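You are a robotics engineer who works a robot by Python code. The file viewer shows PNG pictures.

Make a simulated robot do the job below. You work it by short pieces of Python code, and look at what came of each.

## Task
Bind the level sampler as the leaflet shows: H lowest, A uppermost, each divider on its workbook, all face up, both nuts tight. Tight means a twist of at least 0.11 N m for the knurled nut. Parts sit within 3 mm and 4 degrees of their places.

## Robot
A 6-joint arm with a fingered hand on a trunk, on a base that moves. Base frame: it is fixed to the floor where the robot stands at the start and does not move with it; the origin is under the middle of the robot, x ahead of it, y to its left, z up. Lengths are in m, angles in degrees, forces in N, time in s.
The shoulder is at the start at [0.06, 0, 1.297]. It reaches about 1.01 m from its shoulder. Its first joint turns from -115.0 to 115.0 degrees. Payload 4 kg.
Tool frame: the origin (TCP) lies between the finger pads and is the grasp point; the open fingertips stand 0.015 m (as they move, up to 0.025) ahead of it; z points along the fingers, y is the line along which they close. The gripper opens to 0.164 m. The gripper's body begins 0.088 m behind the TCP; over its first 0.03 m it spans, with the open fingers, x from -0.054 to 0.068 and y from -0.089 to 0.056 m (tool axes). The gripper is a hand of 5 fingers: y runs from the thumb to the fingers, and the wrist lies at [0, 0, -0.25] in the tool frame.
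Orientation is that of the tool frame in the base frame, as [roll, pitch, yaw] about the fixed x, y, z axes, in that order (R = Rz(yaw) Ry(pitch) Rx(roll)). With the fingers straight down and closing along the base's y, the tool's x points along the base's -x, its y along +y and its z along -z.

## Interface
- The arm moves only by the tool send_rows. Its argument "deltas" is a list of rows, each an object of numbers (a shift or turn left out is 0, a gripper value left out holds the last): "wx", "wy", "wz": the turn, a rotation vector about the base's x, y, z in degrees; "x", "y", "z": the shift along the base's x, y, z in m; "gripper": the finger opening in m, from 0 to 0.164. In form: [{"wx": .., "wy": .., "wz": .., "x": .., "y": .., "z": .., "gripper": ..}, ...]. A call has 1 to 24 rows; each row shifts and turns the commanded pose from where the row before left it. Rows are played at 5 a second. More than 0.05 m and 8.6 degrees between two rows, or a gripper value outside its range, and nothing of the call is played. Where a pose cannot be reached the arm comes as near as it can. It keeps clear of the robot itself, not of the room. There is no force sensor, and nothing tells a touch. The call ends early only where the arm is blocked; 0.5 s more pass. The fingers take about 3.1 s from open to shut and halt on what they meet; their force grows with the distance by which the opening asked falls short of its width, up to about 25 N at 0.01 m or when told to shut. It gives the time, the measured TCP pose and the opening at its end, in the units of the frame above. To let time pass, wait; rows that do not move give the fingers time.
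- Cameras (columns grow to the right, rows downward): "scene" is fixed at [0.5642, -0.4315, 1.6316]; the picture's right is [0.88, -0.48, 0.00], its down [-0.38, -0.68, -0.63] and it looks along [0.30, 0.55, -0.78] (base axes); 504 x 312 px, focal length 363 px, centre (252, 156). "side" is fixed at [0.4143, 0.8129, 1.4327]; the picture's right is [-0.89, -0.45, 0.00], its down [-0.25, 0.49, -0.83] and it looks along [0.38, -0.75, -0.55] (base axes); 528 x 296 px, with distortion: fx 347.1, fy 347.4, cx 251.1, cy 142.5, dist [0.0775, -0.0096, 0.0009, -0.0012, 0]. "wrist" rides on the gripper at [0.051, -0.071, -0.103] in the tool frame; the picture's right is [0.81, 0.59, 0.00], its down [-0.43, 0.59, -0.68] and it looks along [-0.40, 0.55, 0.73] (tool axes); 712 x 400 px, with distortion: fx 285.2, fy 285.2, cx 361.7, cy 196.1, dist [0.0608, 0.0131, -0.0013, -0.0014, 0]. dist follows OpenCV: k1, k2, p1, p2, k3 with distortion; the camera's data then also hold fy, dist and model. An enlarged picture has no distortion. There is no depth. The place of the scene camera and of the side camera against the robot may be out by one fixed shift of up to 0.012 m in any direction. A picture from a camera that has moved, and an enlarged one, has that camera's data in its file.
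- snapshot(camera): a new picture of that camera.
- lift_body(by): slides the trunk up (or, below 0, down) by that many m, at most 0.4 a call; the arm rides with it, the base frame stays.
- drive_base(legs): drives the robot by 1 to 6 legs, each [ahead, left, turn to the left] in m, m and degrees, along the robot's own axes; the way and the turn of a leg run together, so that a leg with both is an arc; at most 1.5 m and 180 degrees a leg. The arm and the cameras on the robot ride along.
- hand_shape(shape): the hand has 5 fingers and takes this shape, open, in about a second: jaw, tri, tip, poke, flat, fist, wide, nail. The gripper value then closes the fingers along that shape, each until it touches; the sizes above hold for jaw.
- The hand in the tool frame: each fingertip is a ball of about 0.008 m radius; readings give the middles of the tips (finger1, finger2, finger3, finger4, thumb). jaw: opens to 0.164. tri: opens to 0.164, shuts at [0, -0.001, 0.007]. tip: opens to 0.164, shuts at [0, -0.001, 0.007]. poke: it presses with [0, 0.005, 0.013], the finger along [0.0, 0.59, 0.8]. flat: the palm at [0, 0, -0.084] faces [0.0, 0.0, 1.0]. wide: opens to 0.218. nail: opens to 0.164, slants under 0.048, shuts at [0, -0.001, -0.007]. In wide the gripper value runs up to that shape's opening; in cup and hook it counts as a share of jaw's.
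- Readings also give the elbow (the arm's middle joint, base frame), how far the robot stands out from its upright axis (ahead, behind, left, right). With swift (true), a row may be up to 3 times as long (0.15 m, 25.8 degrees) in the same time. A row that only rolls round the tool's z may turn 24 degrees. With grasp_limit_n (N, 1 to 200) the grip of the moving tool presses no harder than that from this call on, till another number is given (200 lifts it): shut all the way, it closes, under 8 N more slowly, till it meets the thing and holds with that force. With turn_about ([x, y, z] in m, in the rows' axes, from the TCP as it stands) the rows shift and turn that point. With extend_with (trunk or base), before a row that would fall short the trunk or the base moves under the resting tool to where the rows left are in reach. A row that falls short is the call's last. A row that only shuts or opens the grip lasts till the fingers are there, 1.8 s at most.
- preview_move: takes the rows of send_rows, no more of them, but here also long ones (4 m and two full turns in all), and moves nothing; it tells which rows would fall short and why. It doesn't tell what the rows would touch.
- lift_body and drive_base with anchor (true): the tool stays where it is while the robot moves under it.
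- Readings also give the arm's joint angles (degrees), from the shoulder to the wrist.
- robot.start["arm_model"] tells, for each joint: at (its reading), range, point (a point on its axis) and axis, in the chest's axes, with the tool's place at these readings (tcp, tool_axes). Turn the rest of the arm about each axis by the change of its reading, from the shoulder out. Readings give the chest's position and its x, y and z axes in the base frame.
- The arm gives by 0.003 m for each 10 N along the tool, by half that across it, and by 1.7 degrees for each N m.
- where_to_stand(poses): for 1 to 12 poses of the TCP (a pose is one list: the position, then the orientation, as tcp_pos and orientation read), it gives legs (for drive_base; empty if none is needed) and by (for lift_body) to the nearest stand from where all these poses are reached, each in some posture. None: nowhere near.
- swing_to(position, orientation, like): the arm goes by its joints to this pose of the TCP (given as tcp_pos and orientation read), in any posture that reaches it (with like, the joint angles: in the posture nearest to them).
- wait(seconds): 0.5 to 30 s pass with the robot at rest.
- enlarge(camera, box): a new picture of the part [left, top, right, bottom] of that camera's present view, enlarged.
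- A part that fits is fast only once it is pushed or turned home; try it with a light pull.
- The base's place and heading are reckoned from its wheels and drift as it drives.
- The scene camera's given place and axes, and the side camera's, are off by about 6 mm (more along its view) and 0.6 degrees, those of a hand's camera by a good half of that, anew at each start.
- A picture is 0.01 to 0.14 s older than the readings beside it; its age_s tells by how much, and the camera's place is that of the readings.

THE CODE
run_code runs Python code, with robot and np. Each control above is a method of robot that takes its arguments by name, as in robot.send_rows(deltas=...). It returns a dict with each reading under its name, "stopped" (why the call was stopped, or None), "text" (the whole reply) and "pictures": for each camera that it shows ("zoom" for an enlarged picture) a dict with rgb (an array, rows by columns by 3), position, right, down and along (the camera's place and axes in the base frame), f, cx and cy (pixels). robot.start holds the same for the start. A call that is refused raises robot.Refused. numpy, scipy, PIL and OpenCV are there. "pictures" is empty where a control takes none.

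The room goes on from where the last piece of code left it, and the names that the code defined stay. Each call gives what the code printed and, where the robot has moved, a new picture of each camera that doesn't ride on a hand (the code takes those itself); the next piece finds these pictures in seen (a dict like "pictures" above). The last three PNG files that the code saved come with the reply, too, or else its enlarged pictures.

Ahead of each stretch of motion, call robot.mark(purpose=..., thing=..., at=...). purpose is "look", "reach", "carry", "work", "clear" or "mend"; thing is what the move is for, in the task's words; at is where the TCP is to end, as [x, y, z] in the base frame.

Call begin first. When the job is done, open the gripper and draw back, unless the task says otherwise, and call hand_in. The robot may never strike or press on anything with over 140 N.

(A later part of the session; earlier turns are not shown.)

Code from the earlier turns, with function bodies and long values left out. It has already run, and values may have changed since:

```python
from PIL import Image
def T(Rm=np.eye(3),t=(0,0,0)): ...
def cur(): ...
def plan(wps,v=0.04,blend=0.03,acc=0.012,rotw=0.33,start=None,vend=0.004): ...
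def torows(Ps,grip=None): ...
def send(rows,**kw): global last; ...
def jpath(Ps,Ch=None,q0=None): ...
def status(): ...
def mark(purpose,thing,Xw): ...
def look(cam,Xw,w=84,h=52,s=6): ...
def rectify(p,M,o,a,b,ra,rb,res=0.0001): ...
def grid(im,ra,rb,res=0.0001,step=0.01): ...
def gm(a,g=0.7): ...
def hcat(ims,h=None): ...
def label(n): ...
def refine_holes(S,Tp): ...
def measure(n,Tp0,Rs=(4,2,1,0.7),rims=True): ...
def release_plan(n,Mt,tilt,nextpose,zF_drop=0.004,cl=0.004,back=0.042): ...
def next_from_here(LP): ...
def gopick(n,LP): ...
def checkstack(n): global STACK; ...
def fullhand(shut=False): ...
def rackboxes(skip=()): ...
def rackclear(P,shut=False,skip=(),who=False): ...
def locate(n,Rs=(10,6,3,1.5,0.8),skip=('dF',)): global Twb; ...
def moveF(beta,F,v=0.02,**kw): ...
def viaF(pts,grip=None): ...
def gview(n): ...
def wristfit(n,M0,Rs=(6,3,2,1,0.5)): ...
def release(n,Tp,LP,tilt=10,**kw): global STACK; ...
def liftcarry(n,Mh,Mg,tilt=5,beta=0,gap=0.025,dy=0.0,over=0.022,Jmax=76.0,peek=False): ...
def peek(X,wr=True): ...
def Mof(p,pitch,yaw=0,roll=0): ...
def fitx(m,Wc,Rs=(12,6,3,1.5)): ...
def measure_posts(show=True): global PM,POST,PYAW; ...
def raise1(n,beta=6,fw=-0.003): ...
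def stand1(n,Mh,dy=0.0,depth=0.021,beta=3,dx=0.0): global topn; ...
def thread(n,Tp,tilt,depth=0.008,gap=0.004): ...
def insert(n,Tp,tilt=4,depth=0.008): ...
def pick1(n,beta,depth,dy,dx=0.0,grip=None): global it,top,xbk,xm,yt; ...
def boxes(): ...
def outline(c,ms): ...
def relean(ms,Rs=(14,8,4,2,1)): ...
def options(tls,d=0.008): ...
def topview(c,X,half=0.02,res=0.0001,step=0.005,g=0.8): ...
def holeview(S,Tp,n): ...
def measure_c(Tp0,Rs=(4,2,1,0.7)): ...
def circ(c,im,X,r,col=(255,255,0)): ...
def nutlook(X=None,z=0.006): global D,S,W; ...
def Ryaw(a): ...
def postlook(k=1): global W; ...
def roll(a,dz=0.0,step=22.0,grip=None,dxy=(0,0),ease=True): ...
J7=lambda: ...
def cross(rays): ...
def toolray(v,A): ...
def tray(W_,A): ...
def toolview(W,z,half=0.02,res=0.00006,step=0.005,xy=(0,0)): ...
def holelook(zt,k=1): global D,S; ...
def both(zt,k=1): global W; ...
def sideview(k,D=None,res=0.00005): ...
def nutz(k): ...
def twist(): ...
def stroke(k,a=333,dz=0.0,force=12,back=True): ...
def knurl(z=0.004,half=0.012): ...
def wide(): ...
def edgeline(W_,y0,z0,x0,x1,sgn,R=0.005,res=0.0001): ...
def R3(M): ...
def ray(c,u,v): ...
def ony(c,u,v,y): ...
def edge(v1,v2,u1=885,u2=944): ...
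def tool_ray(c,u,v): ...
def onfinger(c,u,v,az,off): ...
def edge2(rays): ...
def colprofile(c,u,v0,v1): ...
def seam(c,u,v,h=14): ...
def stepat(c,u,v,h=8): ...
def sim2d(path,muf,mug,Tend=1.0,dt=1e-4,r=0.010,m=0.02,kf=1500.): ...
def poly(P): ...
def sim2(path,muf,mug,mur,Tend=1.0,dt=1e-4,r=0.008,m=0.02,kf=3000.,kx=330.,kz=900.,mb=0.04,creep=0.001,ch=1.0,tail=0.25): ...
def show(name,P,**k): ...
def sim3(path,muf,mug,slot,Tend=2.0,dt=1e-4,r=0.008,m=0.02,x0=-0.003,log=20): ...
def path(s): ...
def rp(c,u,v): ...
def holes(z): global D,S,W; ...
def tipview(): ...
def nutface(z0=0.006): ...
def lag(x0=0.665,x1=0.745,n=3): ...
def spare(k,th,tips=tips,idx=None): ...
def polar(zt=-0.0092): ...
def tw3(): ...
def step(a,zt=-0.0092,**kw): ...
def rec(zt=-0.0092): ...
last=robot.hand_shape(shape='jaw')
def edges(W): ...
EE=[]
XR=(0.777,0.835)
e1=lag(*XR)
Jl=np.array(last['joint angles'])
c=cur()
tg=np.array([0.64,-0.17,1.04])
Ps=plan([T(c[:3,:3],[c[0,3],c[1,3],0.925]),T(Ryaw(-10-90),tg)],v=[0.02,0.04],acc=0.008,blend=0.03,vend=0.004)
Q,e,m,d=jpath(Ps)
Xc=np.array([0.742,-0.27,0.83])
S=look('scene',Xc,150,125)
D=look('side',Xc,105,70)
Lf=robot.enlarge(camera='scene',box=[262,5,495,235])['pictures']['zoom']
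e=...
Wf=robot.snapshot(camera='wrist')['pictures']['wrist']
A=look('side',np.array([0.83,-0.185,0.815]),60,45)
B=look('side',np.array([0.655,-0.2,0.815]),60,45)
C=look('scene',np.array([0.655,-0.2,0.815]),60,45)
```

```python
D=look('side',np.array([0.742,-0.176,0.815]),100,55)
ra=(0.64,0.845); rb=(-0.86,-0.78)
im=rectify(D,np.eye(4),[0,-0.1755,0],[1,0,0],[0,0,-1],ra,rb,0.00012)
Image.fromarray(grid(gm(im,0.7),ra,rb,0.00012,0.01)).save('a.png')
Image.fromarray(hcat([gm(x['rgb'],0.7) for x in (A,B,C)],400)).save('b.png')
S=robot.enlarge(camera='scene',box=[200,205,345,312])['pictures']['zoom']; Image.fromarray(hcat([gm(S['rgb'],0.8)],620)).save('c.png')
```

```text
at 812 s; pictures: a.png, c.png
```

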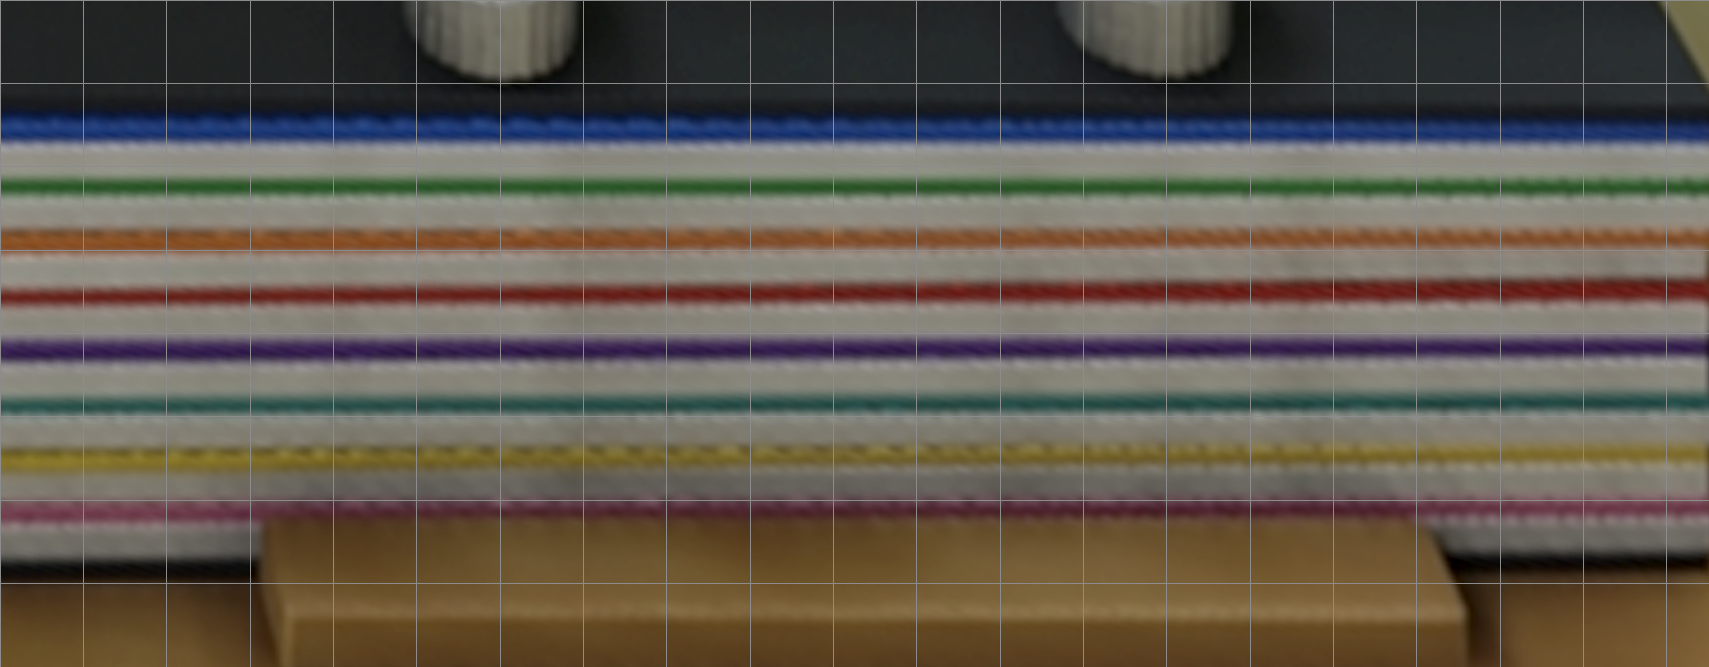

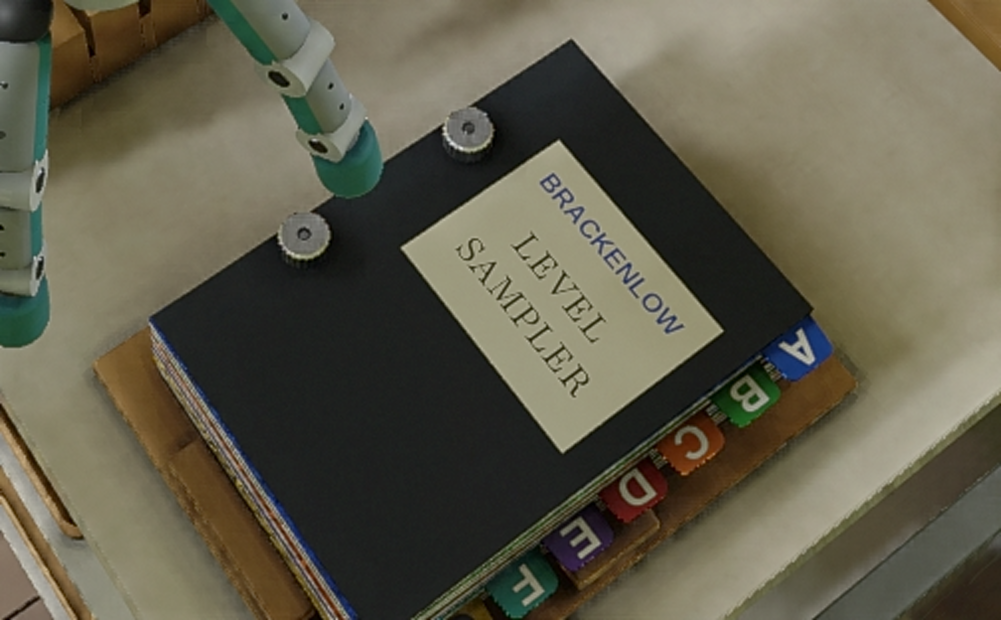

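```python
def box(cam,b): return robot.enlarge(camera=cam,box=b)['pictures']['zoom']['rgb']
ims=[box('side',[243,112,283,147]),box('side',[290,118,330,160]),box('scene',[208,250,258,312])]
Image.fromarray(hcat([gm(i,0.7) for i in ims],380)).save('a.png'); print([i.shape for i in ims]); status()
```

```text
[(296, 528, 3), (296, 528, 3), (312, 504, 3)]
t 812.3 tcp(w) [ 0.64   -0.1695  1.0393] open 0.1642 J [-18.7, 20.1, 0.0, 128.5, 0.5, 30.9, 112.1] chest z 1.2967 stopped None
at 812 s; pictures: a.png
```

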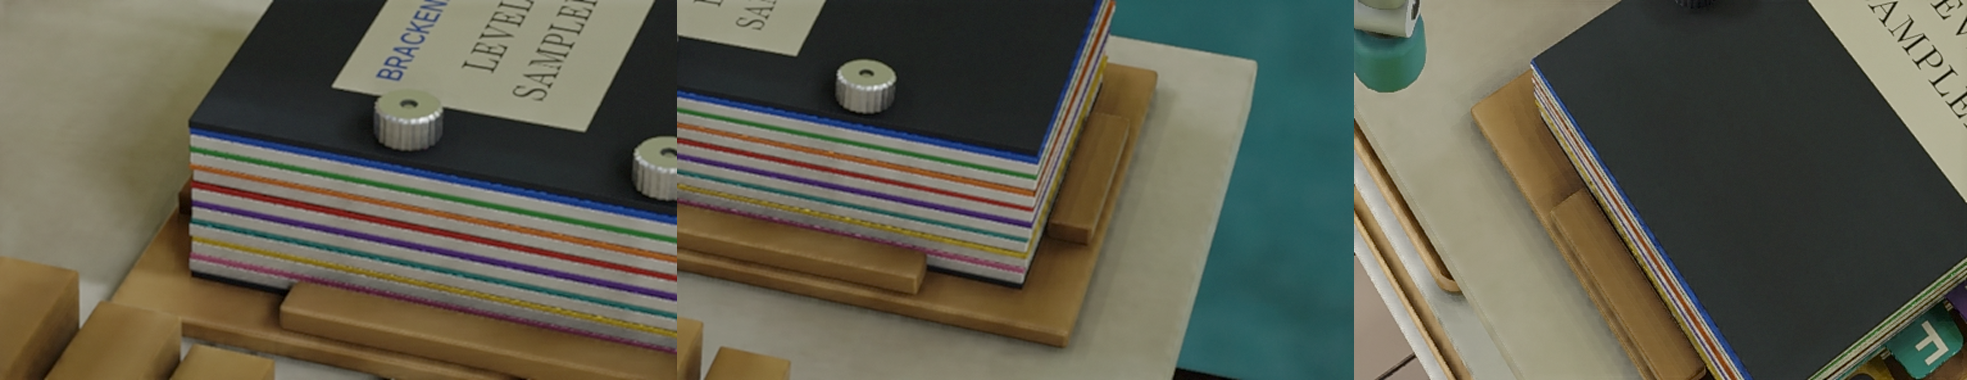

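Request:
hand_in()

```text
Handed in.
```

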